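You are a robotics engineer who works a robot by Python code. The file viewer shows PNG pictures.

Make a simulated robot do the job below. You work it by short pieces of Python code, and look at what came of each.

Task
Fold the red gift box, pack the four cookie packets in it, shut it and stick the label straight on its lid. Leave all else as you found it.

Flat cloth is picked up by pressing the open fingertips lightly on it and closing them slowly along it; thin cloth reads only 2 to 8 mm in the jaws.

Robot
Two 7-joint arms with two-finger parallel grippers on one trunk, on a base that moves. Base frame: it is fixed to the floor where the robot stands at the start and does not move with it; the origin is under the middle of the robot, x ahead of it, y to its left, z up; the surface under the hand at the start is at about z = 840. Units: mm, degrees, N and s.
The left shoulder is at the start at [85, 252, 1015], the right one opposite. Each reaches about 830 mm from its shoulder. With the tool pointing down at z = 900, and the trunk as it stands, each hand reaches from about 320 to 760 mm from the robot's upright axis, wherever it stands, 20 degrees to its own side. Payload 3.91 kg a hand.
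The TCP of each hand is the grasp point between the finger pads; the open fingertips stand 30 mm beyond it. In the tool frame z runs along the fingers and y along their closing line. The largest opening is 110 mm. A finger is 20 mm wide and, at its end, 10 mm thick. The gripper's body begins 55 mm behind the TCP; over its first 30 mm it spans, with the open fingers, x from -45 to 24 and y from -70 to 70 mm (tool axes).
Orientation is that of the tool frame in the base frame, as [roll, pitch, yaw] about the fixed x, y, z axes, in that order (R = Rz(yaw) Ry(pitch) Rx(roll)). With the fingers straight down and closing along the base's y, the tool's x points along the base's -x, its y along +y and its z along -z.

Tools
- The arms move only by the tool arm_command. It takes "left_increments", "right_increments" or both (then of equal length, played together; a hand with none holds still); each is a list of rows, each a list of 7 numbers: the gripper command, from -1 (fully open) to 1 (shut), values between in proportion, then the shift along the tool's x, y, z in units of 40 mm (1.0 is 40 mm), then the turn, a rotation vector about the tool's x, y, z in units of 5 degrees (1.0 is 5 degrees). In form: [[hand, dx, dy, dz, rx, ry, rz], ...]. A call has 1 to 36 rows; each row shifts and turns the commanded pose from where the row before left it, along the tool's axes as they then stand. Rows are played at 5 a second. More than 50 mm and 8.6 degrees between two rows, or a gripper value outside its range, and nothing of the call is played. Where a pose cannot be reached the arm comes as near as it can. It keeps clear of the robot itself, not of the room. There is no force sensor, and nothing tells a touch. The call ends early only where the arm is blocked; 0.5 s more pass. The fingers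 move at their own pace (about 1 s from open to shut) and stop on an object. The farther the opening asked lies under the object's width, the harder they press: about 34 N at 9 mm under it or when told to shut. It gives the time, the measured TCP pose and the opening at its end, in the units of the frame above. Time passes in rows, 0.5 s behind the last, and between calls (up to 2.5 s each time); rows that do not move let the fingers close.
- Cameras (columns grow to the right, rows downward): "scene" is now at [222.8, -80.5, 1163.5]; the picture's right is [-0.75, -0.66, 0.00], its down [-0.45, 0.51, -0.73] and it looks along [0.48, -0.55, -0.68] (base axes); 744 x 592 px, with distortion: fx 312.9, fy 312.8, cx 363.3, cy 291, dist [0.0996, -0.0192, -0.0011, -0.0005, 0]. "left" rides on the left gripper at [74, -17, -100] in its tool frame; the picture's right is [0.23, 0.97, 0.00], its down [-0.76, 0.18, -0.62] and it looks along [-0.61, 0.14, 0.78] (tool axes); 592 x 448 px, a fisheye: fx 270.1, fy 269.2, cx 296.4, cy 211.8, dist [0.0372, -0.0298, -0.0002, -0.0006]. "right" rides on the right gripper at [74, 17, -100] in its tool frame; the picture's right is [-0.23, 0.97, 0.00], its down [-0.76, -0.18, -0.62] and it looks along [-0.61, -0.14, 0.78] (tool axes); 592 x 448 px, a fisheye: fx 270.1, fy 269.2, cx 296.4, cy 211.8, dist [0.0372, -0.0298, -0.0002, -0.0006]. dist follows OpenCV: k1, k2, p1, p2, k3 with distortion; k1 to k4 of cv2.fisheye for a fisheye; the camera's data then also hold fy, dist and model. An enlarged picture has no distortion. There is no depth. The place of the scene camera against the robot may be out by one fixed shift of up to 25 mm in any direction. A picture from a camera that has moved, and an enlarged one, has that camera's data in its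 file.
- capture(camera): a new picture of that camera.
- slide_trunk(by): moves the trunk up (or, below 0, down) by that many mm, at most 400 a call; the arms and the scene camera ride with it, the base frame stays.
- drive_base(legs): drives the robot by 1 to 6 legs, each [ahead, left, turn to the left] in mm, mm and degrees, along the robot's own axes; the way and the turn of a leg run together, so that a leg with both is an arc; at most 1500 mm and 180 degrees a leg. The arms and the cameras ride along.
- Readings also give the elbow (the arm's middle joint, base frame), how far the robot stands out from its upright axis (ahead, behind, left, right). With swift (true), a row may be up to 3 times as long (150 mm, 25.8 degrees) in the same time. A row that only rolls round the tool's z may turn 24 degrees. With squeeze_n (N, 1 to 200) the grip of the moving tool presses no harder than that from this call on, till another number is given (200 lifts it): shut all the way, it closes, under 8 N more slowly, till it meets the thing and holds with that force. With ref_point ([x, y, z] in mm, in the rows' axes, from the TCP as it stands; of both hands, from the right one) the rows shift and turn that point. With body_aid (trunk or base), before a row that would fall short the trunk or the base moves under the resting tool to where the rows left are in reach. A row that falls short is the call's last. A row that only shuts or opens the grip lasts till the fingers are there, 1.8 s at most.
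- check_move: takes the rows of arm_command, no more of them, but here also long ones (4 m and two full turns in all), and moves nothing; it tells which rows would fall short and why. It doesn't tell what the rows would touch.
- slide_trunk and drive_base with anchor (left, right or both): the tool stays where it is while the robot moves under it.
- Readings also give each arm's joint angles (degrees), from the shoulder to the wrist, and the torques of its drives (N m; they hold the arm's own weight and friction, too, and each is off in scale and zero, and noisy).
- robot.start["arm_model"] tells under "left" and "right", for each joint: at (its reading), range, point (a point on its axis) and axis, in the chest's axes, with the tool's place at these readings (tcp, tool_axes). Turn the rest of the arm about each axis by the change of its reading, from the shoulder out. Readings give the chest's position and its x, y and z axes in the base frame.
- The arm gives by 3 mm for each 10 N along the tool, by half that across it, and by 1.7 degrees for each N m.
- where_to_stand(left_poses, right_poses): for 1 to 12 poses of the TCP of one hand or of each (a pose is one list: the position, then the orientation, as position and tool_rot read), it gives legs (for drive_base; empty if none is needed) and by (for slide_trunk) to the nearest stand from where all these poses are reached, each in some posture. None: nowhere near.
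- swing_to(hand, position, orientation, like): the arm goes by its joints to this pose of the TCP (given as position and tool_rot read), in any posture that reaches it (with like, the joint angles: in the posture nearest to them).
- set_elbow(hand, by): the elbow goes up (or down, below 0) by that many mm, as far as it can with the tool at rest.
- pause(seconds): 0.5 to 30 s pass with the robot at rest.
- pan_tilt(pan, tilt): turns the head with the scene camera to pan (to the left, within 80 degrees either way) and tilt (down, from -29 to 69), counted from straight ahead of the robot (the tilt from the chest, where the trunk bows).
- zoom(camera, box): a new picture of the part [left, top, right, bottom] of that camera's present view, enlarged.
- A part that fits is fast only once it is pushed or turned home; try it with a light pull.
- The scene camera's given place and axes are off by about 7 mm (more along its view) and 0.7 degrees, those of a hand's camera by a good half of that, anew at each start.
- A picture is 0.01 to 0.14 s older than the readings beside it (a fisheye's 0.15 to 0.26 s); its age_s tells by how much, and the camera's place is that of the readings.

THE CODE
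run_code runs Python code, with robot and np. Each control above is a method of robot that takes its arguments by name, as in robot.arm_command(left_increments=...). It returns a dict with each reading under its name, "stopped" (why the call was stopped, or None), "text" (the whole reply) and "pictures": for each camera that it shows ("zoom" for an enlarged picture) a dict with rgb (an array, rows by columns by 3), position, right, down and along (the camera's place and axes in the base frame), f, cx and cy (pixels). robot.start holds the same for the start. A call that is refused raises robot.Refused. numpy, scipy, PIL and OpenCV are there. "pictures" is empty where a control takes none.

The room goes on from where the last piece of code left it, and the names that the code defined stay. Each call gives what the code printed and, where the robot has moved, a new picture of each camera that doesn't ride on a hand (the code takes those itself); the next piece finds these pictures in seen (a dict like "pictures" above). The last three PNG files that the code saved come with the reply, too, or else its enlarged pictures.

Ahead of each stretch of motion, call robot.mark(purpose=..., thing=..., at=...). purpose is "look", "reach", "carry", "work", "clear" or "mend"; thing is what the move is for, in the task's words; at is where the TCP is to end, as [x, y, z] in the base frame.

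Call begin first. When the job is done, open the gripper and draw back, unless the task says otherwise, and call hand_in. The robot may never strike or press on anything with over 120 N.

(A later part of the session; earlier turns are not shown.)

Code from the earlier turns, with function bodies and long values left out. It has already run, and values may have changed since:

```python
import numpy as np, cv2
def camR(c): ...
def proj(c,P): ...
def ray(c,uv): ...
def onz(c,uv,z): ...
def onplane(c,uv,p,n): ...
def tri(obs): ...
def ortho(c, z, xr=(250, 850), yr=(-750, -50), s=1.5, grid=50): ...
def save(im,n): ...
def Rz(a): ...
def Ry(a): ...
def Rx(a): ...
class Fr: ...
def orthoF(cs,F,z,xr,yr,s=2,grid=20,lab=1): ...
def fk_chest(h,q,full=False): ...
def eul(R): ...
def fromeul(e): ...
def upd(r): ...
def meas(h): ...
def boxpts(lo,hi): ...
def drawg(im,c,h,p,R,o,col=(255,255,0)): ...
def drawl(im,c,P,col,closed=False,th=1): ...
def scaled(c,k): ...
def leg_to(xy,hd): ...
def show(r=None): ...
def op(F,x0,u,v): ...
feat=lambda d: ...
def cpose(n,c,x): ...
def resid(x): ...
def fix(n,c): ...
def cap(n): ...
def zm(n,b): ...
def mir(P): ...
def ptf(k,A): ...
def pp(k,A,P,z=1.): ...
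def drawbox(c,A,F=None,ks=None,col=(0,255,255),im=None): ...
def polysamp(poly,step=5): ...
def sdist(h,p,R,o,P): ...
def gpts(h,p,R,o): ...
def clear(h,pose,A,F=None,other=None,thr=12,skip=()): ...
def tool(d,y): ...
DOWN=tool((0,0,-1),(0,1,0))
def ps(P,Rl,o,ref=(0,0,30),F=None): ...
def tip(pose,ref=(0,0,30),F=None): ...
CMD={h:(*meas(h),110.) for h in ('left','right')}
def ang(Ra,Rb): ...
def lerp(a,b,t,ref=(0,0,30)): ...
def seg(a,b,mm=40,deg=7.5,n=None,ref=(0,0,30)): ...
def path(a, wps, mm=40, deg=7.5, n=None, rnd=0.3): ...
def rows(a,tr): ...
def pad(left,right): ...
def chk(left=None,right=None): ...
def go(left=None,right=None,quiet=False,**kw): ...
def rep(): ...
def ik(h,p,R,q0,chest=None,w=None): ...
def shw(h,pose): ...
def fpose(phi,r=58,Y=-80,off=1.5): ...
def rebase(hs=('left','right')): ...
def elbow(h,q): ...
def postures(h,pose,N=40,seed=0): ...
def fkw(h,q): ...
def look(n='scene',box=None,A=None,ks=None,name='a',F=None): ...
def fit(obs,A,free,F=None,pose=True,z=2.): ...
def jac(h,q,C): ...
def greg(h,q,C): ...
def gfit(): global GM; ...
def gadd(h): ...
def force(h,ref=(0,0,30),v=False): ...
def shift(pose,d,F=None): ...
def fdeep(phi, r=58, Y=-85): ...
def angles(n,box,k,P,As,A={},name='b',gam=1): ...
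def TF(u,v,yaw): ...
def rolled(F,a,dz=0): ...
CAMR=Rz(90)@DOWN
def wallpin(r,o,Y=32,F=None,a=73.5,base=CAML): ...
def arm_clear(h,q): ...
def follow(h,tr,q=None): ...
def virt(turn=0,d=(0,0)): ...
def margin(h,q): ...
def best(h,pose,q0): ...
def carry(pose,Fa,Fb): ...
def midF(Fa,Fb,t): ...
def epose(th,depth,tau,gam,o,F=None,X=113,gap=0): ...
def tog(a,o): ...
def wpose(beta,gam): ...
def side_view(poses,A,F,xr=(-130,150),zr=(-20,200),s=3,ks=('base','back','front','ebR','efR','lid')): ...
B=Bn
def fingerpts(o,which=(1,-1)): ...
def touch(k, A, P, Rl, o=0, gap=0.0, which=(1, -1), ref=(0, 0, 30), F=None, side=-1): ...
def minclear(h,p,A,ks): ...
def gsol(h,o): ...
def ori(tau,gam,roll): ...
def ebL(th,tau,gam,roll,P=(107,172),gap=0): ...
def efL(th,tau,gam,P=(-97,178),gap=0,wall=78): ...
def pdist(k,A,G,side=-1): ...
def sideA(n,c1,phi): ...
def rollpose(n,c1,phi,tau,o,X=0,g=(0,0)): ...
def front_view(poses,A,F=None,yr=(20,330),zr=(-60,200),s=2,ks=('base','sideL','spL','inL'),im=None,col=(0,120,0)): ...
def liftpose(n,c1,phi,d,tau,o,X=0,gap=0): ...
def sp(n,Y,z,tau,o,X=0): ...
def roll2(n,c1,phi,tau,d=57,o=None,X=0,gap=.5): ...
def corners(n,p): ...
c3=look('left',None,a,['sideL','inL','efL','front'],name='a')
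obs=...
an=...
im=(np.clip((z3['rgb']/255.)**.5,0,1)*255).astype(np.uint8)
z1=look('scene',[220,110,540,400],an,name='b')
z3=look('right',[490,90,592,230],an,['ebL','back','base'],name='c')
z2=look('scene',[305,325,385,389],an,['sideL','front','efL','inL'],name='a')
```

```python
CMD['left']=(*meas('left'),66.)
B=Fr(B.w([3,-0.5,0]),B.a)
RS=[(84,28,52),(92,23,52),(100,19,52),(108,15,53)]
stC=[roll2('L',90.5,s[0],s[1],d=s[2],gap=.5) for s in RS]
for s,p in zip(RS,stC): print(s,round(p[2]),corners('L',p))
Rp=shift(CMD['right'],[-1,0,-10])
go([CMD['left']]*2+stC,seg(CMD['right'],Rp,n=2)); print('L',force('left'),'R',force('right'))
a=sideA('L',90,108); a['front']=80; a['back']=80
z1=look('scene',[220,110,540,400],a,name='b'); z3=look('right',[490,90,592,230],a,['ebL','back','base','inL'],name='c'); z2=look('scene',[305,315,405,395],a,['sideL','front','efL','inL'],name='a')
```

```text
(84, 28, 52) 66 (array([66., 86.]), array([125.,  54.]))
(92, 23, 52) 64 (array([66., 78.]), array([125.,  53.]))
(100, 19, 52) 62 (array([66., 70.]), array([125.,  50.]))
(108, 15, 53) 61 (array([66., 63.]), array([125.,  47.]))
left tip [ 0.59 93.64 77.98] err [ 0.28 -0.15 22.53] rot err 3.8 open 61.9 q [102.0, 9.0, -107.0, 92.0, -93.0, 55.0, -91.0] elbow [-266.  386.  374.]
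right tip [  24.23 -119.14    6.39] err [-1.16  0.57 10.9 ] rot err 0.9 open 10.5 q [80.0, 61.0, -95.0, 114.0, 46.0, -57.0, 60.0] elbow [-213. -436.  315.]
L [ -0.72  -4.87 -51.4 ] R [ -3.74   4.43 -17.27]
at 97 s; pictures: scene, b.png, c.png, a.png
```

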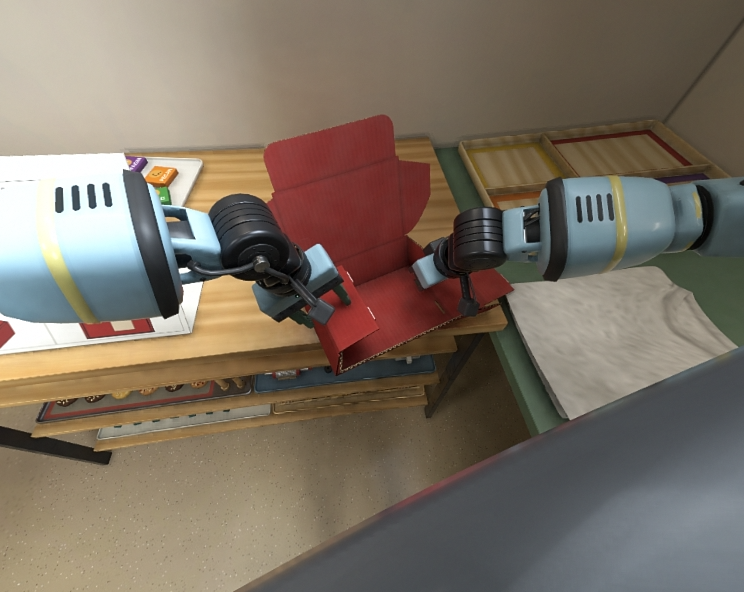

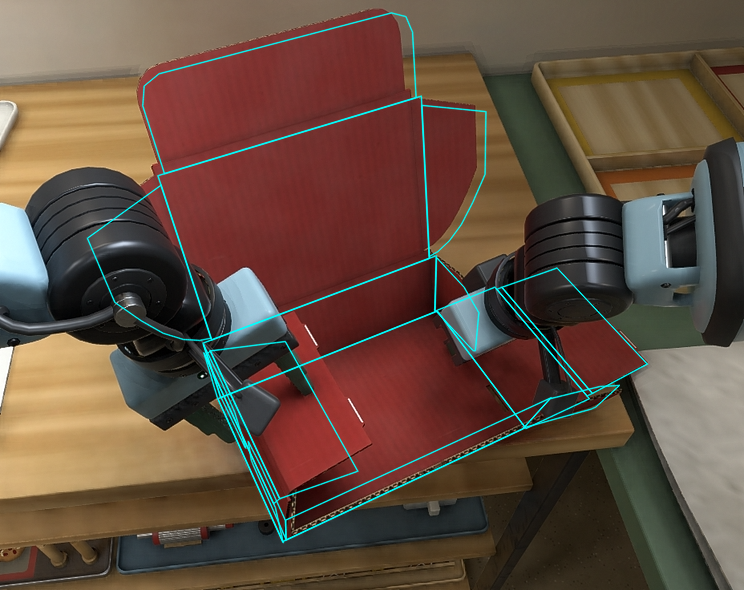

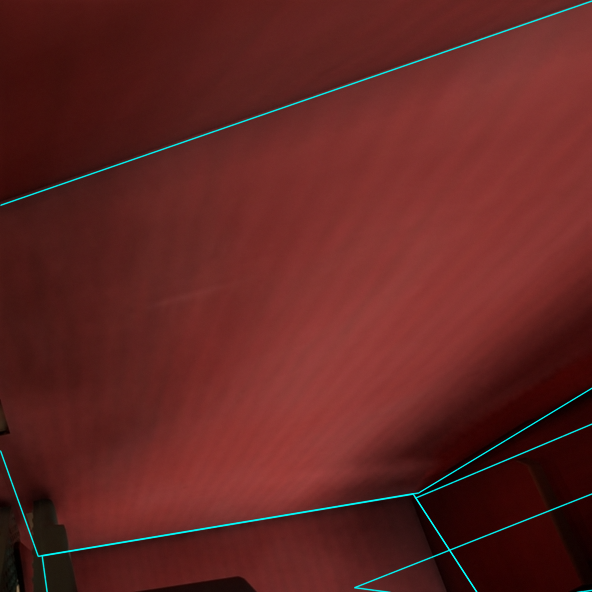

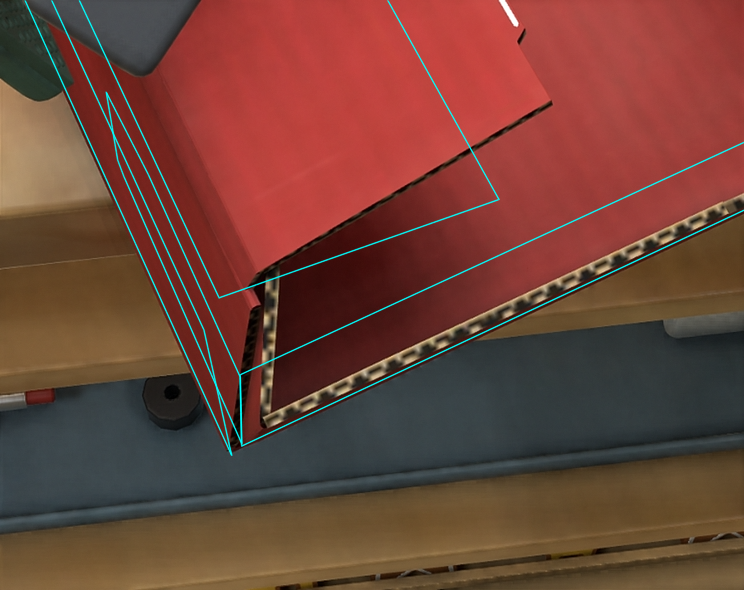

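```python
robot.mark(purpose='mend',thing='red gift box: ease the jammed left panel',at=shift(CMD['left'],[0,0,16])[0].tolist())
go(seg(CMD['left'],shift(CMD['left'],[0,0,16]),n=2),seg(CMD['right'],shift(CMD['right'],[0,0,11]),n=2)); print('L',force('left'),'R',force('right'))
c=zm('scene',[220,110,540,400]); save(c['rgb'],'a'); z2=zm('scene',[400,220,520,330]); save(z2['rgb'],'b'); z3=look('right',None,an,['ebR','base'],'c')
```

```text
left tip [-0.08 95.03 78.43] err [-0.23 -0.21  7.43] rot err 0.9 open 61.1 q [103.0, 7.0, -107.0, 92.0, -92.0, 57.0, -90.0] elbow [-265.  378.  379.]
right tip [  23.62 -118.8     5.61] err [-1.35  0.79 -0.7 ] rot err 0.1 open 9.7 q [80.0, 62.0, -95.0, 114.0, 47.0, -58.0, 60.0] elbow [-214. -437.  316.]
L [ -0.56  -2.32 -17.94] R [-0.66  1.02  0.89]
at 98 s; pictures: scene, a.png, b.png, c.png
```

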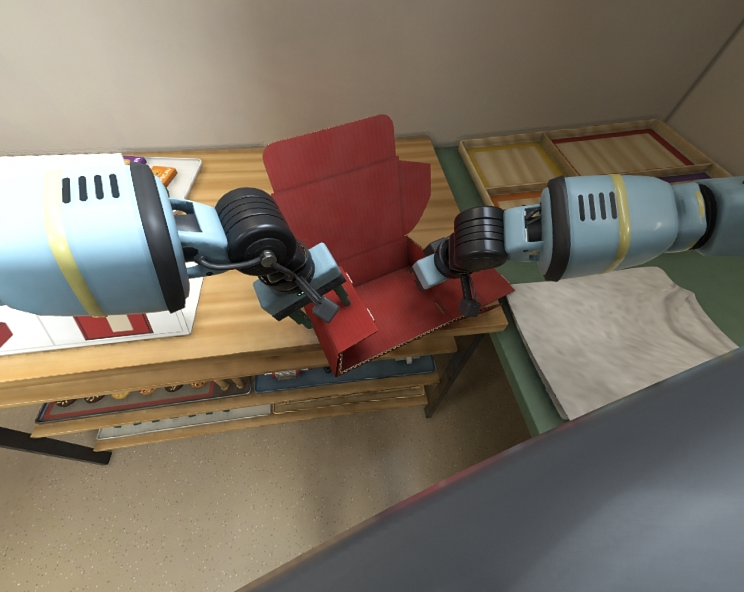

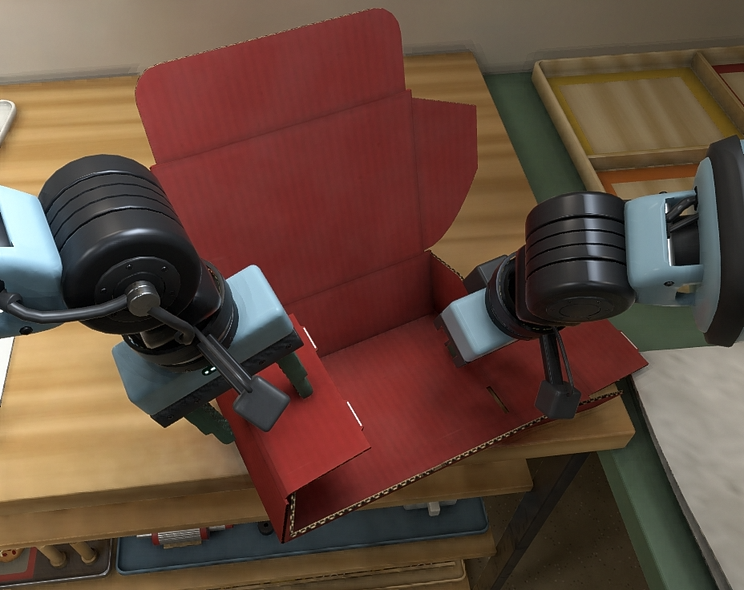

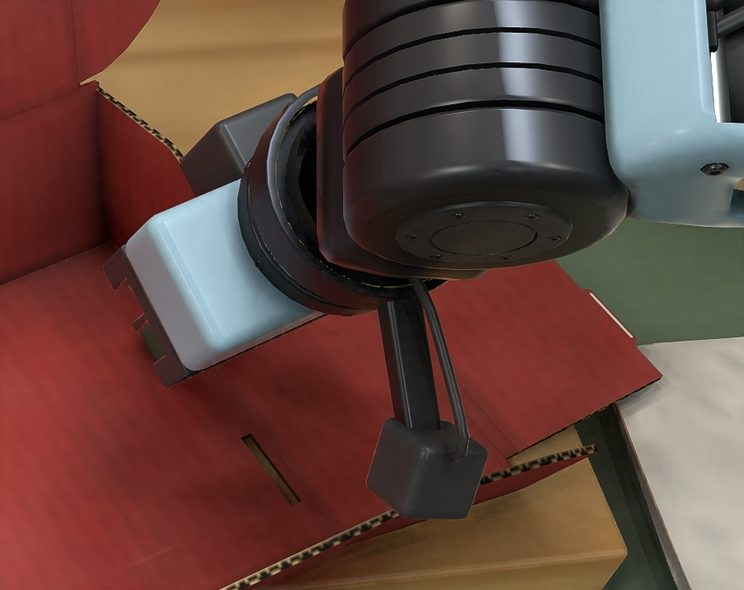

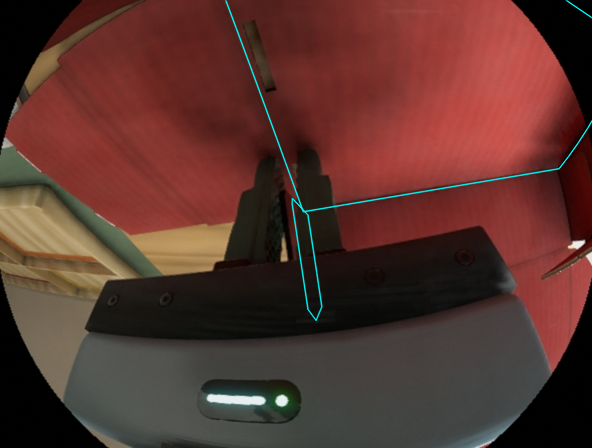

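```python
obs=[(z2,'base',(-42,-117),(271,470)),(z3,'base',(-42,-117),(260,56)),(z2,'inR',(-73,-274),(661,376)),(z2,'inR',(73,-274),(553,259)),(c,'base',(-79,123),(286,541),0),(z2,'back',(152,-120),(97,85),1),(c,'lid',(306.5,-112),(410,90)),(c,'dustR',(277,-175.5),(477,105)),
(c,'front',(-152,120),(293,534),1),(z2,'front',((-152,120),(-152,-120)),(330,541),1),(z2,'efR',(-134,-194.5),(597,448),1),(c,'inL',(-73,274),(371,446),-.35),(c,'sideL',(-80,196.5),(289,499),1)]
B,A=fit(obs,{**an,'back':73},['back','lid','front','efR','sideL','inL'])
A['ebR']=87; Lm=(*meas('left'),61)
def oriR(tau,gam,roll=0): return Ry(-gam)@Rx(tau)@Rz(-roll)@DOWN
def ebR(th,tau,gam,o,P=(103,-177),gap=0): return touch('ebR',{**A,'ebR':th},P,oriR(tau,gam),o,gap,which=(-1,),ref=(0,-o/2,30))
sq=[(92,3,21,22),(104,7,20,34),(118,11,19,38),(132,14,18,38),(146,15,18,38)]
fb=[ebR(*s) for s in sq]; sq2=[(128,15,18,38),(108,15,17,38),(88,15,15,38),(68,15,13,34),(60,15,12,30)]; ub=[ebR(*s) for s in sq2]
for s,p in zip(sq+sq2,fb+ub): print(s[0],tip(p),clear('right',p,{**A,'ebR':s[0]},other=Lm,thr=8))
A['ebR']=70
def efR(th,tau,gam,P=(-97,-178),gap=0,roll=0): return touch('efR',{**A,'efR':th},P,oriR(tau,gam,roll),gap=gap)
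f0=efR(A['efR'],14,14,(-101,-180),gap=7)
mv=path(ub[-1],[ps([-5,-175,42],oriR(15,12),15),ps([-60,-218,34],oriR(15,13),0),ps([-115,-224,28],oriR(14,14),0),shift(f0,[-4,-28,0]),f0],mm=34,rnd=.25)
for p in mv: print(tip(p),clear('right',p,A,other=Lm,thr=10))
sq3=[(0,14,13),(18,14,12),(36,14,10),(54,14,8),(72,14,6),(90,14,3),(106,13,0),(121,12,-2),(135,11,-4),(149,10,-5)]
ff=[efR(*s) for s in sq3]
for s,p in zip(sq3,ff): print(s[0],tip(p),clear('right',p,{**A,'efR':s[0]},other=Lm,thr=10))
chk(right=fb+ub+mv+ff);
```

```text
fit: T pos [-82.16 -41.31   0.  ] yaw 14.6 {'front': 73.9, 'efL': 114.3, 'efR': 7.0, 'ebR': 90.0, 'back': 43.0, 'lid': 19.5, 'tuck': 0.0, 'ebL': 113.4, 'sideL': 100.0, 'spL': 13.3, 'inL': 55.5} rms 8.83 max 43.7
92 [  57.43 -108.51   59.59] ['ebR/tip:1', 'ebR/fing:5']
104 [ 57.72 -91.57  60.16] ['ebR/tip:2']
118 [ 59.98 -77.47  58.71] ['ebR/tip:2']
132 [ 64.31 -66.53  54.76] ['ebR/tip:1']
146 [ 70.53 -57.11  48.3 ] ['ebR/tip:1']
128 [ 62.71 -69.67  56.67] ['ebR/tip:2']
108 [ 57.54 -86.61  62.32] ['ebR/tip:2']
88 [  56.44 -105.15   63.73] ['ebR/tip:2', 'ebR/fing:8']
68 [  60.59 -128.92   59.12] ['ebR/tip:2', 'ebR/fing:4']
60 [  64.34 -139.81   54.81] ['ebR/tip:1', 'ebR/fing:4']
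[  37.02 -153.68   49.76] ['ebR/tip:1']
[   9.71 -167.56   44.72] []
[ -16.23 -183.82   40.37] []
[ -40.41 -202.69   36.85] []
[ -66.65 -218.1    33.31] []
[ -96.98 -222.03   29.97] []
[-103.73 -212.06   20.1 ] []
[ -97.56 -182.04   18.55] ['efR/tip:9', 'efR/fing:7']
0 [ -97.22 -178.     14.49] ['efR/tip:2', 'efR/fing:0']
18 [ -80.9  -179.94   19.18] ['efR/tip:3', 'efR/fing:0']
36 [ -64.39 -176.89   23.93] ['efR/tip:4', 'efR/fing:1']
54 [ -48.21 -167.45   28.59] ['efR/tip:3', 'efR/fing:1']
72 [ -35.15 -151.33   32.34] ['efR/tip:2', 'efR/fing:1']
90 [ -28.24 -130.46   34.33] ['efR/tip:1', 'efR/fing:1']
106 [ -27.09 -116.02   34.66] ['efR/tip:2', 'efR/fing:3']
121 [ -29.52 -101.69   33.96] ['efR/tip:2', 'efR/fing:5']
135 [-35.35 -88.58  32.29] ['efR/tip:2', 'efR/fing:6']
149 [-44.58 -76.97  29.63] ['efR/tip:2', 'efR/fing:8']
28 rows: every row is in reach
at 98 s; pictures: scene
```

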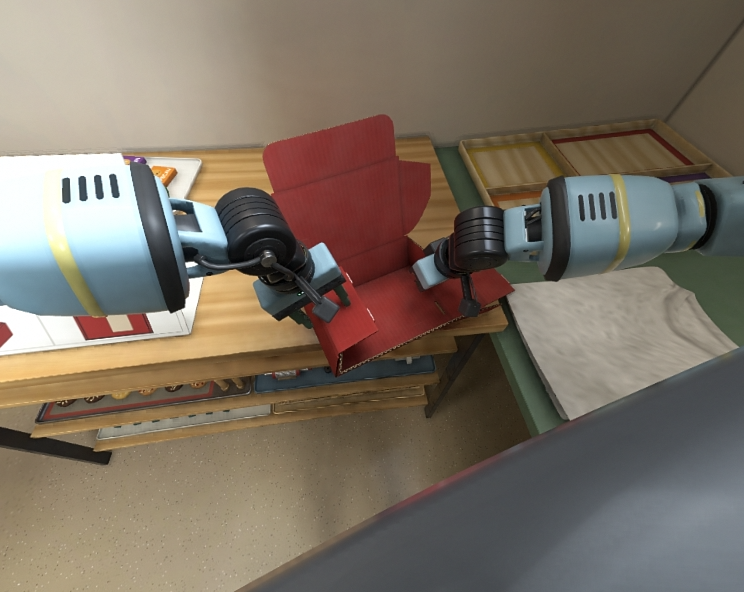

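```python
obs2=[o for o in obs if not (o[1]=='inR' and o[2]==(73,-274))]
B,A=fit(obs2,{**an,'back':73},['back','lid','front','efR','sideL','inL'],F=TF(-81,-34,19.6))
A['ebR']=87; save(drawbox(c,A),'a'); save(drawbox(z3,A,ks=['ebR','base','back','ebL']),'b')
```

```text
fit: T pos [-79.21 -35.21   0.  ] yaw 19.4 {'front': 71.7, 'efL': 114.3, 'efR': -6.6, 'ebR': 90.0, 'back': 71.3, 'lid': -0.9, 'tuck': 0.0, 'ebL': 113.4, 'sideL': 98.8, 'spL': 13.3, 'inL': 59.5} rms 0.93 max 3.0
at 98 s; pictures: a.png, b.png
```

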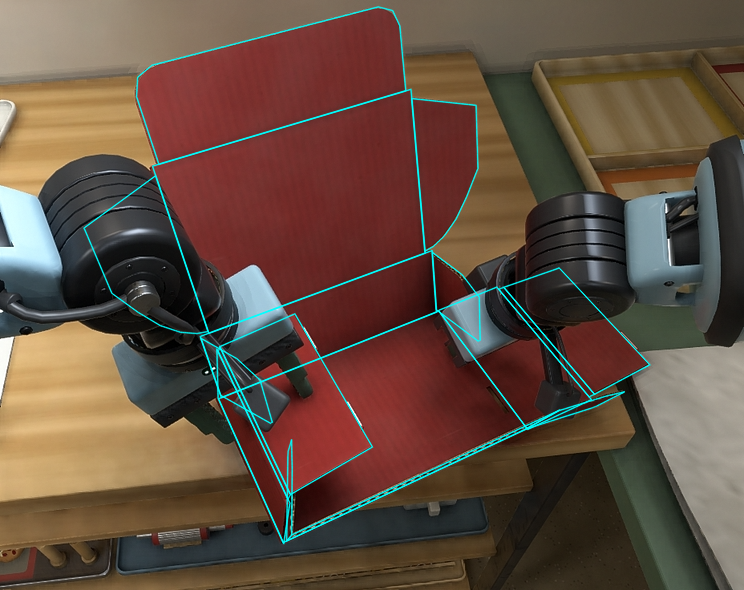

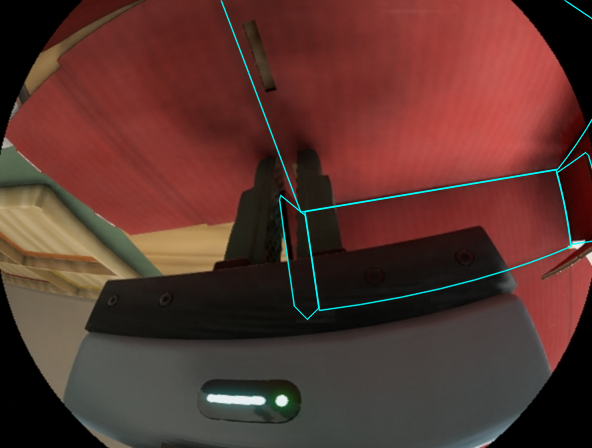

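```python
A['ebR']=87
sq=[(92,3,21,22),(104,7,20,34),(118,11,19,38),(132,14,18,38),(147,15,18,38)]
fb=[ebR(*s) for s in sq]; sq2=[(128,15,18,38),(108,15,17,38),(88,15,15,38),(68,15,13,34),(60,15,12,30)]; ub=[ebR(*s) for s in sq2]
for s,p in zip(sq+sq2,fb+ub): print(s[0],tip(p),clear('right',p,{**A,'ebR':s[0]},other=Lm,thr=8))
A['ebR']=70
f0=efR(A['efR'],14,14,(-101,-180),gap=7)
mv=path(ub[-1],[ps([-5,-172,42],oriR(15,12),22),ps([-60,-218,34],oriR(15,13),0),ps([-118,-224,28],oriR(14,14),0),shift(f0,[-4,-28,0]),f0],mm=34,rnd=.25)
for p in mv: print(tip(p),clear('right',p,A,other=Lm,thr=10))
first=[lerp(CMD['right'],fb[0],.5)]
r=chk(right=first+fb+ub+mv); assert 'short' not in r['text']
robot.mark(purpose='work',thing='red gift box: crease the right back ear',at=fb[-1][0].tolist())
go([CMD['left']],first+fb); print('L',force('left'))
z3=look('right',None,{**A,'ebR':147},['ebR','base','back'],'c')
c=look('scene',[220,110,540,400],{**A,'ebR':147},name='a')
```

```text
92 [  32.5  -108.64   42.58] ['ebR/tip:2', 'ebR/fing:4']
104 [ 32.88 -92.48  43.69] ['ebR/tip:2']
118 [ 35.62 -79.06  44.09] ['ebR/tip:3']
132 [ 40.92 -68.41  43.15] ['ebR/tip:3']
147 [ 49.38 -58.24  40.55] ['ebR/tip:3']
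128 [ 38.99 -71.51  44.08] ['ebR/tip:3']
108 [ 32.81 -87.7   46.23] ['ebR/tip:2']
88 [  31.54 -105.28   46.76] ['ebR/tip:2']
68 [  37.28 -129.14   44.45] ['ebR/tip:2', 'ebR/fing:5']
60 [  42.04 -139.29   42.4 ] ['ebR/tip:1', 'ebR/fing:4']
[  14.28 -158.59   42.17] ['ebR/tip:-1']
[ -12.81 -178.62   40.78] []
[ -38.5  -200.02   37.13] []
[ -66.42 -217.85   33.38] []
[ -99.48 -222.08   29.92] []
[-117.8  -209.7    16.46] []
[-113.74 -177.     12.67] ['efR/tip:9', 'efR/fing:7']
18 rows: every row is in reach
left tip [-0.16 97.22 76.83] err [0.52 0.33 5.83] rot err 0.9 open 61.4 q [103.0, 7.0, -107.0, 92.0, -92.0, 57.0, -90.0] elbow [-262.  377.  378.]
right tip [ 48.84 -57.94  40.65] err [-0.44  0.15  0.09] rot err 0.4 open 38.1 q [84.0, 57.0, -91.0, 108.0, 71.0, -53.0, 47.0] elbow [-195. -414.  321.]
L [ -1.2   -1.81 -17.65]
at 100 s; pictures: scene, c.png, a.png
```

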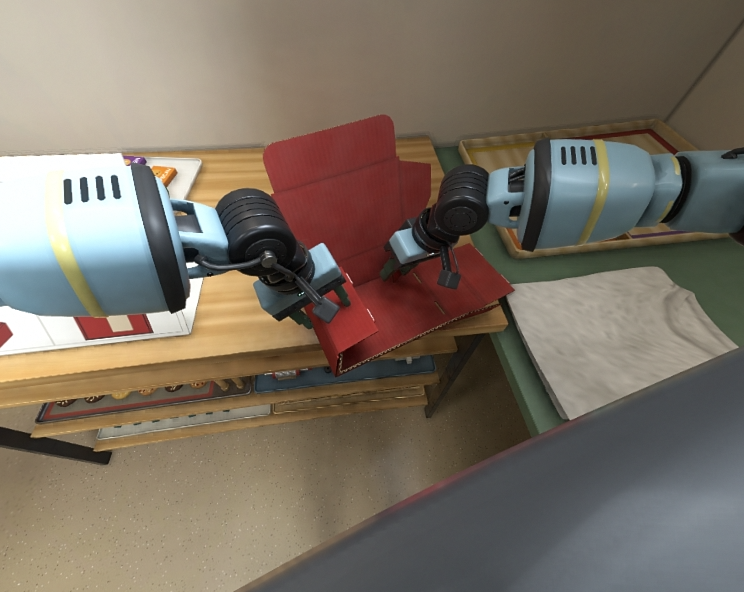

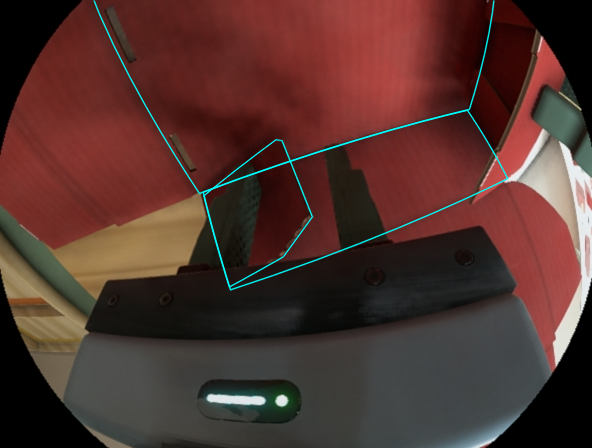

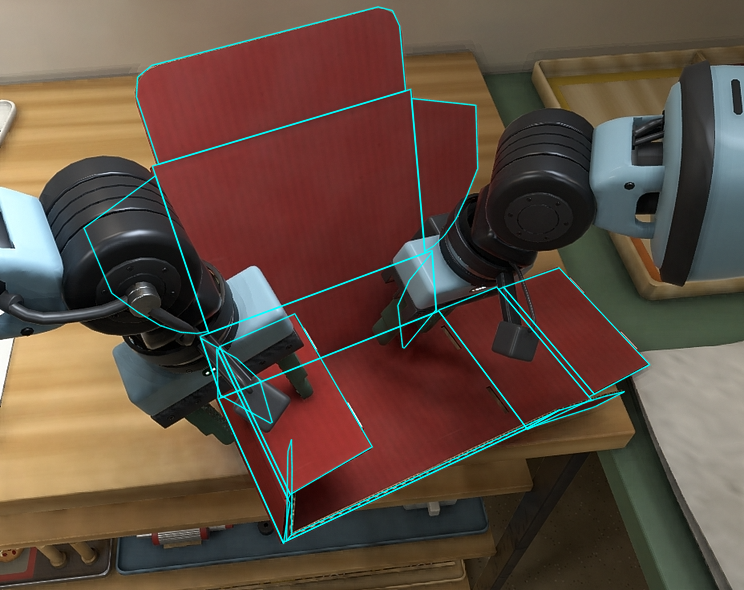

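```python
mv=path(ub[-1],[ps([-8,-144,42],oriR(15,12),30),ps([-55,-215,34],oriR(15,13),0),ps([-118,-226,28],oriR(14,14),0),shift(f0,[-4,-28,0]),f0],mm=30,rnd=.25)
print([clear('right',p,A,other=Lm,thr=6) for p in mv])
sq3=[(0,14,13),(18,14,12),(36,14,10),(54,14,8),(72,14,6),(90,14,3),(106,13,0),(121,12,-2),(135,11,-4),(151,10,-5)]
ff=[efR(*s) for s in sq3]; print([clear('right',p,{**A,'efR':s[0]},other=Lm,thr=6,skip=['efR']) for s,p in zip(sq3,ff)])
r=chk(right=ub+mv+ff); assert 'short' not in r['text']
robot.mark(purpose='work',thing='red gift box: crease the right front ear',at=ff[-1][0].tolist())
go([CMD['left']],ub+mv+ff); print('L',force('left'))
z3=look('right',None,{**A,'efR':151},['efR','base','front'],'c')
c=look('scene',[220,110,540,400],{**A,'efR':151},name='a')
```

```text
[[], [], [], [], [], [], [], [], []]
[[], [], [], [], [], [], [], [], [], []]
24 rows: every row is in reach
left tip [-0.97 97.23 74.22] err [-0.29  0.3   3.23] rot err 0.8 open 61.4 q [103.0, 7.0, -107.0, 92.0, -92.0, 57.0, -91.0] elbow [-262.  375.  379.]
right tip [-49.22 -74.09  30.39] err [-1.66  1.3  -0.06] rot err 0.3 open 0.1 q [86.0, 59.0, -94.0, 111.0, 85.0, -71.0, 48.0] elbow [-198. -420.  328.]
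L [ -1.56  -1.14 -15.43]
at 106 s; pictures: scene, c.png, a.png
```

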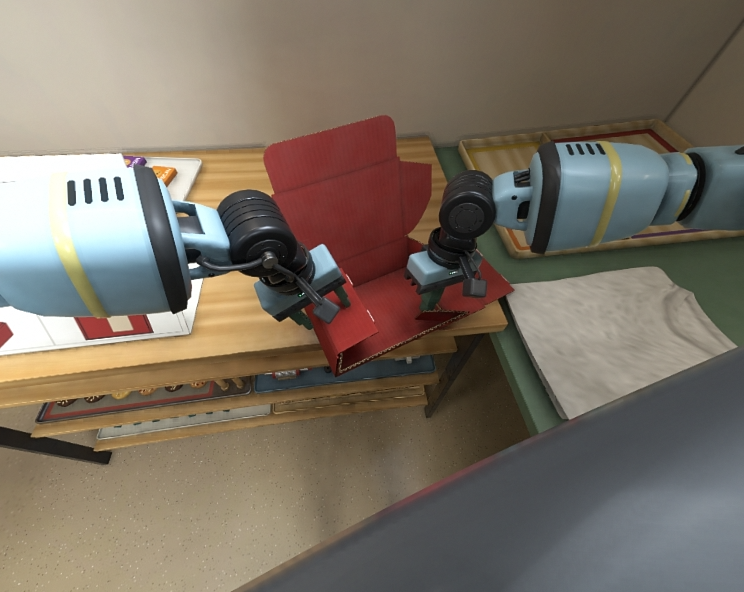

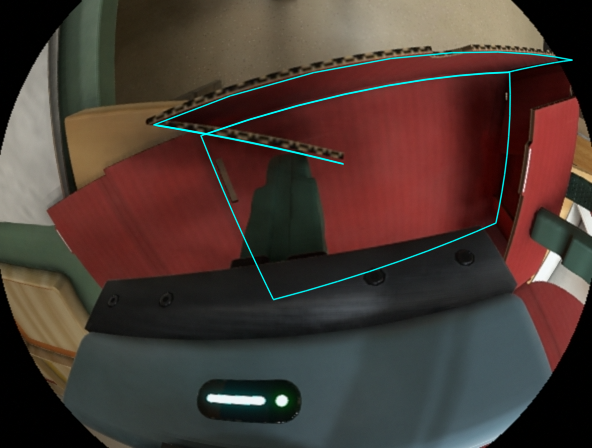

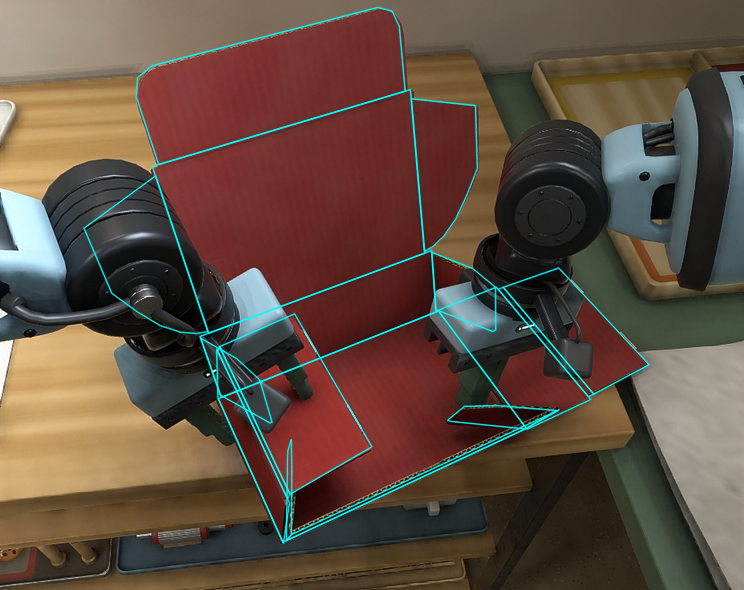

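```python
uf=[efR(th,tau,gam,(-99-2*i,-178),roll=-8*(i+1)) for i,(th,tau,gam) in enumerate([(132,10,-4),(114,10,-3),(97,10,-2),(80,10,-1),(62,9,0)])]
A['efR']=72; A['ebR']=71
hov=ps([0,-142,98],CAMR,68)
up=path(uf[-1],[ps([-35,-166,92],Rx(5)@Rz(62)@DOWN,12),hov],mm=30,deg=8.4,rnd=.2)
for p in uf+up: print(tip(p),clear('right',p,A,other=Lm,thr=6,skip=['efR'] if p in [] else []))
r=chk(right=uf+up+[ps([0,-142,58],CAMR,24)]); assert 'short' not in r['text']
robot.mark(purpose='reach',thing='red gift box: both right ears',at=hov[0].tolist())
go([CMD['left']],uf+up+[hov]); gadd('right')
z3=look('right',[100,40,480,300],A,['efR','ebR','base'],'c')
c=look('scene',[380,220,520,340],A,name='a')
```

```text
[-35.94 -91.05  36.33] []
[ -31.26 -106.72   39.98] []
[ -30.38 -125.89   42.38] ['efR/tip:-2', 'efR/fing:-6']
[ -35.65 -146.2    42.74] ['efR/tip:-3', 'efR/fing:-5']
[ -46.74 -162.2    41.18] []
[ -42.93 -163.43   57.67] []
[ -39.12 -164.67   74.16] []
[ -34.63 -164.92   88.67] []
[ -26.79 -160.37   93.41] []
[ -17.86 -154.25   94.94] []
[  -8.93 -148.12   96.47] []
[   0. -142.   98.] []
13 rows: every row is in reach
left tip [-1.06 97.38 73.81] err [-0.38  0.4   2.83] rot err 0.7 open 61.2 q [103.0, 7.0, -107.0, 92.0, -92.0, 57.0, -90.0] elbow [-264.  374.  376.]
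right tip [  -2.16 -142.7    98.9 ] err [-1.95 -0.7   0.9 ] rot err 0.4 open 68.5 q [94.0, 61.0, -91.0, 108.0, 83.0, -83.0, -46.0] elbow [-195. -431.  360.]
at 109 s; pictures: scene, c.png, a.png
```

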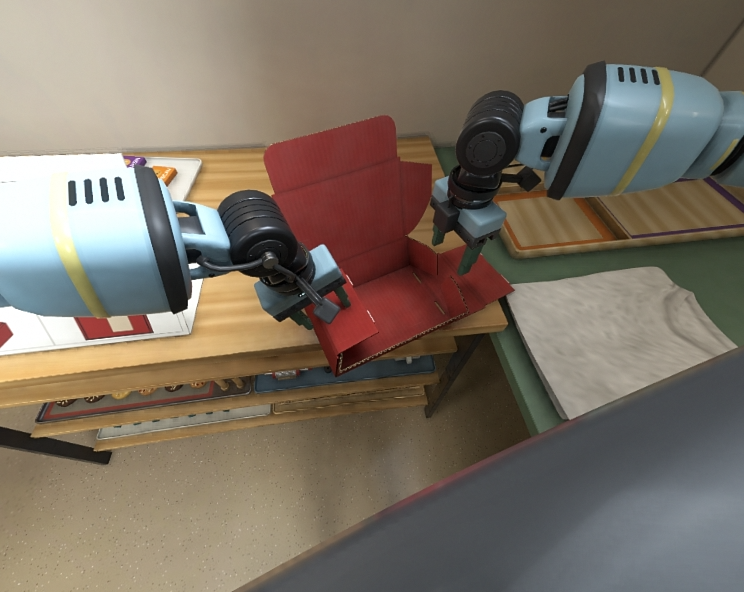

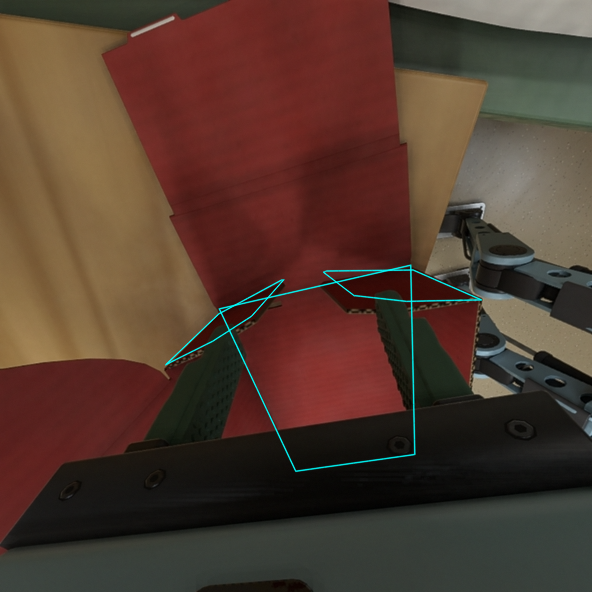

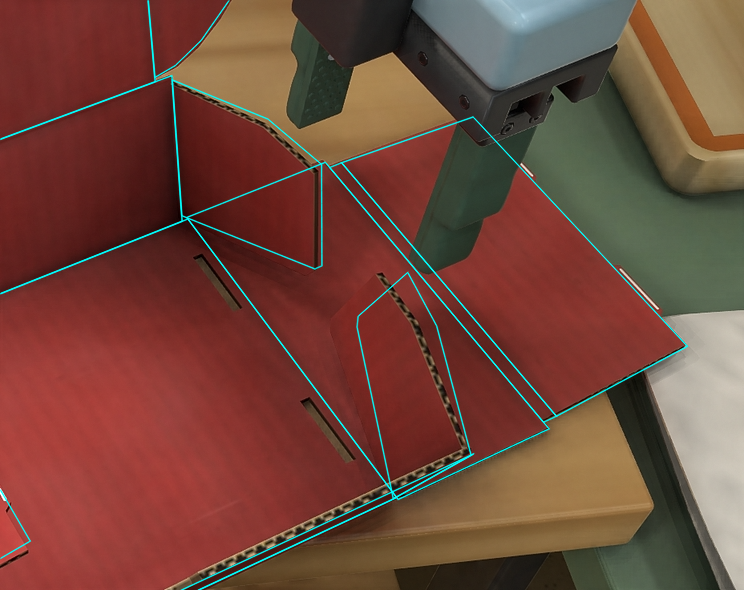

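```python
obs=[(c,'efR',(-134,-194.5),(380,274),1),(c,'efR',(-146.5,-169),(417,326),1),(c,'front',(-152,-120),(468,452),1),(c,'ebR',(134,-194.5),(317,168),1),(c,'ebR',(85,-194.5),(318,263),1),(c,'back',(152,-120),(172,79),1),
(z3,'efR',(-134,-194.5),(350,311),1),(z3,'ebR',(134,-194.5),(254,320),1),(z3,'front',(-152,-120),(478,301),1),(z3,'back',(152,-120),(165,366),1),(c,'base',(42,-117),(218,282)),(c,'base',(-42,-117),(328,430)),(z3,'inR',(73,-274),(103,55)),(c,'inR',(-73,-274),(685,346))]
B,A=fit(obs,A,['front','back','efR','ebR'])
for k,sg in (('efR',-1),('ebR',1)):
    for w in (A['front' if sg<0 else 'back'],76,80,84,88,91.3):
        a={**A,'front':w,'back':w}; print(k,round(w),pp(k,a,[(sg*134,-194.5),(sg*140,-182),(sg*146.5,-169)]).round(1).tolist())
```

```text
fit: T pos [-79.71 -34.4    0.  ] yaw 19.8 {'front': 72.6, 'efL': 114.3, 'efR': 78.7, 'ebR': 71.8, 'back': 71.8, 'lid': -0.9, 'tuck': 0.0, 'ebL': 113.4, 'sideL': 98.8, 'spL': 13.3, 'inL': 59.5} rms 0.67 max 2.1
efR 73 [[-25.7, -134.6, 75.3], [-39.2, -132.1, 77.4], [-53.3, -129.6, 79.8]]
efR 76 [[-21.4, -134.6, 72.0], [-34.8, -132.1, 74.9], [-48.7, -129.6, 78.1]]
efR 80 [[-16.6, -134.6, 67.9], [-29.7, -132.1, 71.6], [-43.4, -129.6, 75.8]]
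efR 84 [[-12.1, -134.6, 63.3], [-24.9, -132.1, 68.0], [-38.3, -129.6, 73.2]]
efR 88 [[-7.9, -134.6, 58.5], [-20.4, -132.1, 64.1], [-33.3, -129.6, 70.1]]
efR 91 [[-4.7, -134.6, 54.3], [-16.8, -132.1, 60.6], [-29.4, -129.6, 67.4]]
ebR 72 [[28.9, -143.3, 75.3], [42.1, -139.4, 77.3], [55.9, -135.3, 79.7]]
ebR 76 [[23.6, -143.3, 71.5], [36.6, -139.4, 74.4], [50.2, -135.3, 77.8]]
ebR 80 [[18.9, -143.3, 67.5], [31.6, -139.4, 71.3], [44.9, -135.3, 75.6]]
ebR 84 [[14.4, -143.3, 63.1], [26.8, -139.4, 67.8], [39.8, -135.3, 73.0]]
ebR 88 [[10.2, -143.3, 58.4], [22.3, -139.4, 64.0], [34.8, -135.3, 70.1]]
ebR 91 [[7.0, -143.3, 54.4], [18.7, -139.4, 60.6], [30.9, -135.3, 67.4]]
at 109 s; pictures: none, as the robot has not moved
```

```python
RP=Rz(-5)@CAMR
def earpress(wf,wb,dz=0):
    a={**A,'front':wf,'back':wb}; f=pp('efR',a,[(-141.5,-179)])[0]; b=pp('ebR',a,[(141.5,-179)])[0]; m=(f+b)/2
    return ps([m[0],m[1],m[2]+dz],RP,b[0]-f[0]-17)
e=[earpress(A['front'],A['back'],4),earpress(A['front'],A['back'],-.5)]
ws=np.linspace(72.2,91.3,8)[1:]; pr=[earpress(w,w) for w in ws]; pr+=[shift(pr[-1],[0,0,-3.5]),shift(pr[-1],[0,0,-7])]
for p in e+pr: print(tip(p),round(p[2],1))
bkp=[roll2('L',96,64,26,d=46,o=66),roll2('L',92,52,37,d=51,o=71),roll2('L',87,40,48,d=55,o=76),roll2('L',82,31,57,d=57,o=80)]
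print([corners('L',p) for p in [(*meas('left'),61)]+bkp])
tl=seg(CMD['left'],bkp[0],n=2)+bkp[1:]
print([clear('left',p,A,skip=['inL','sideL','spL'],other=pr[-1]) for p in tl],clear('right',pr[-3],{**A,'front':91,'back':91},skip=['ebR','efR']))
robot.mark(purpose='work',thing='red gift box: press both walls upright by their ears',at=pr[-1][0].tolist())
go([CMD['left']],[lerp(CMD['right'],e[0],.6)]+e); print(force('right'))
z3=look('right',[140,100,440,260],A,['efR','ebR'],'c')
c=look('scene',[380,220,520,340],A,['efR','ebR'],name='a')
```

```text
[   1.39 -134.99   81.91] 70.7
[   1.39 -134.99   77.41] 70.7
[   0.88 -134.99   76.16] 63.5
[   0.89 -134.99   74.23] 56.4
[   0.9  -134.99   72.13] 49.6
[   0.9  -134.99   69.88] 42.9
[   0.91 -134.99   67.46] 36.5
[   0.91 -134.99   64.9 ] 30.2
[   0.91 -134.99   62.19] 24.3
[   0.91 -134.99   58.69] 24.3
[   0.91 -134.99   55.19] 24.3
[(array([67., 82.]), array([126.,  66.])), (array([69., 96.]), array([128.,  67.])), (array([ 77., 111.]), array([134.,  69.])), (array([ 93., 126.]), array([144.,  69.])), (array([113., 134.]), array([156.,  67.]))]
[[], [], [], [], []] []
left tip [ 0.2  96.91 74.31] err [0.16 0.86 3.33] rot err 0.7 open 61.2 q [103.0, 7.0, -107.0, 92.0, -92.0, 57.0, -90.0] elbow [-264.  374.  376.]
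right tip [  -1.65 -135.16   78.3 ] err [-2.95 -0.28  0.89] rot err 0.3 open 70.3 q [94.0, 59.0, -93.0, 108.0, 82.0, -80.0, -40.0] elbow [-192. -424.  356.]
[-0.89  0.49  0.63]
at 110 s; pictures: scene, c.png, a.png
```

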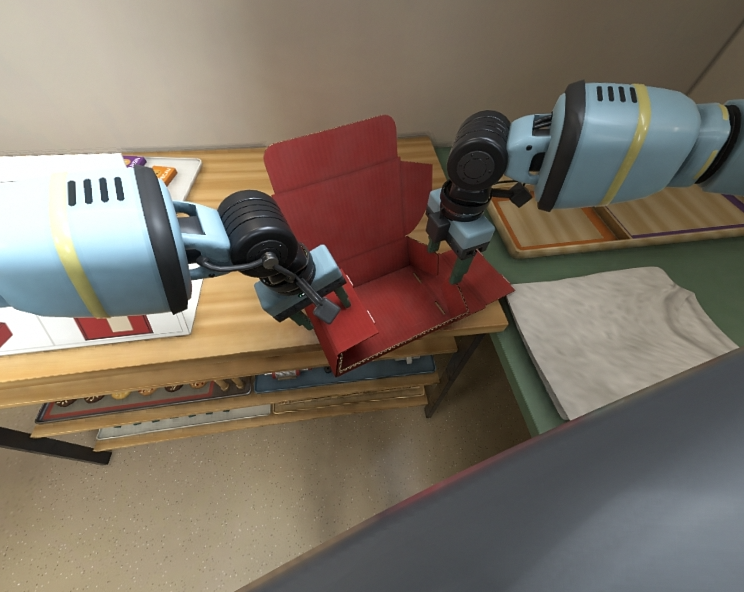

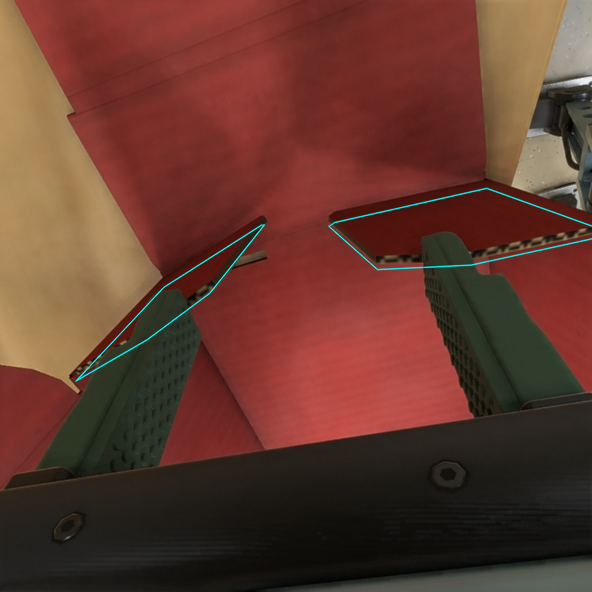

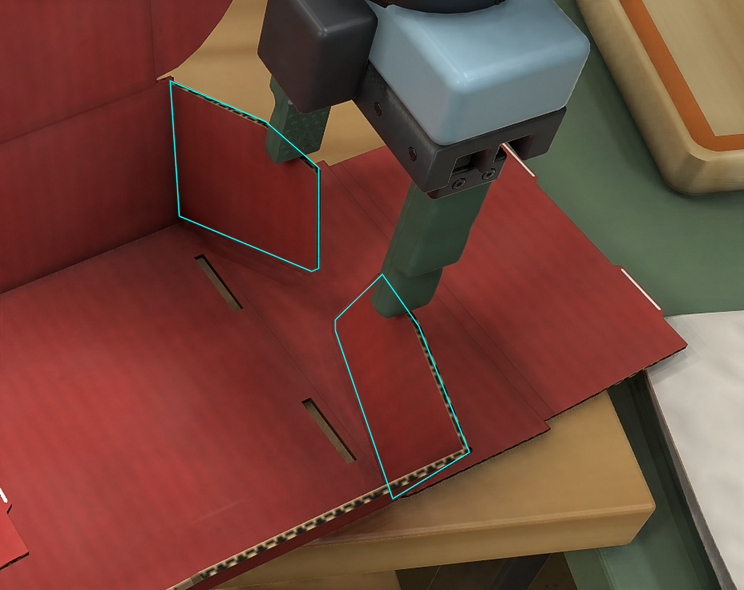

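```python
cx=lambda p:shift(p,[2.3,0,0])
tr=[cx(shift(e[1],[0,0,-1.5])),cx(shift(e[1],[0,0,-2]))]+[cx(p) for p in pr]
go(tl,tr); print('R',force('right'),'L',force('left'))
A.update(front=91,back=91,sideL=82,spL=14,inL=17,efL=82,ebL=82)
z3=look('right',[140,100,440,260],A,['efR','ebR'],'c')
c=look('scene',[220,110,540,400],A,name='a'); z2=look('scene',[380,220,520,340],A,['efR','ebR'],name='b')
```

```text
Traceback (most recent call last):
  File "code80", line 3, in <module>
    go(tl,tr); print('R',force('right'),'L',force('left'))
    ~~^^^^^^^
  File "code18", line 82, in go
    r=upd(robot.arm_command(**{h+'_increments':rows(CMD[h],t[i:i+36]) for h,t in tr.items()},**kw))
          ~~~~~~~~~~~~~~~~~^^^^^^^^^^^^^^^^^^^^^^^^^^^^^^^^^^^^^^^^^^^^^^^^^^^^^^^^^^^^^^^^^^^^^^^
Refused: row 3 steps farther than a row can; nothing moved
at 110 s; pictures: scene
```

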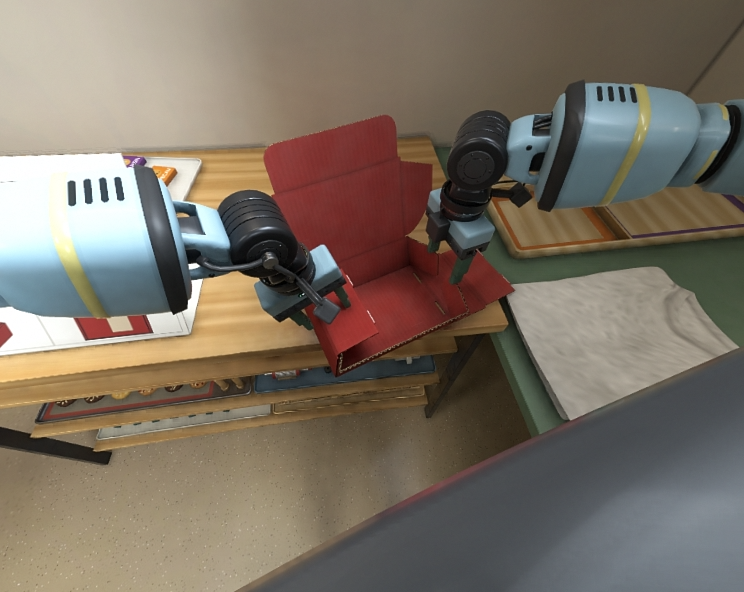

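```python
bkp=[roll2('L',96,64,22,d=46,o=66),roll2('L',92,52,30,d=51,o=70),roll2('L',88,42,38,d=55,o=74),roll2('L',84,34,46,d=57,o=76)]
print([corners('L',p) for p in bkp])
tl=seg(CMD['left'],bkp[0],n=2)+bkp[1:]
tr=[cx(shift(e[1],[0,0,-1.5])),cx(shift(e[1],[0,0,-2])),cx(shift(e[1],[0,0,-2]))]+[cx(p) for p in pr]
go(tl,tr); print('R',force('right'),'L',force('left'))
A.update(front=91,back=91,sideL=84,spL=14,inL=20,efL=84,ebL=84)
z3=look('right',[140,100,440,260],A,['efR','ebR'],'c')
c=look('scene',[220,110,540,400],A,name='a'); z2=look('scene',[380,220,520,340],A,['efR','ebR'],name='b')
```

```text
[(array([69., 96.]), array([130.,  71.])), (array([ 77., 112.]), array([138.,  77.])), (array([ 90., 125.]), array([149.,  79.])), (array([106., 132.]), array([159.,  78.]))]
left tip [ -2.93 134.32 103.66] err [-2.95  2.1  -1.48] rot err 0.1 open 76.2 q [94.0, 31.0, -102.0, 108.0, -96.0, 31.0, -101.0] elbow [-337.  495.  333.]
right tip [   0.59 -134.84   62.1 ] err [-2.63  0.05  6.91] rot err 0.3 open 23.6 q [92.0, 58.0, -94.0, 106.0, 80.0, -78.0, -41.0] elbow [-188. -420.  349.]
R [  2.37   3.28 -12.4 ] L [ 0.08 -1.99 -2.58]
at 113 s; pictures: scene, c.png, a.png, b.png
```

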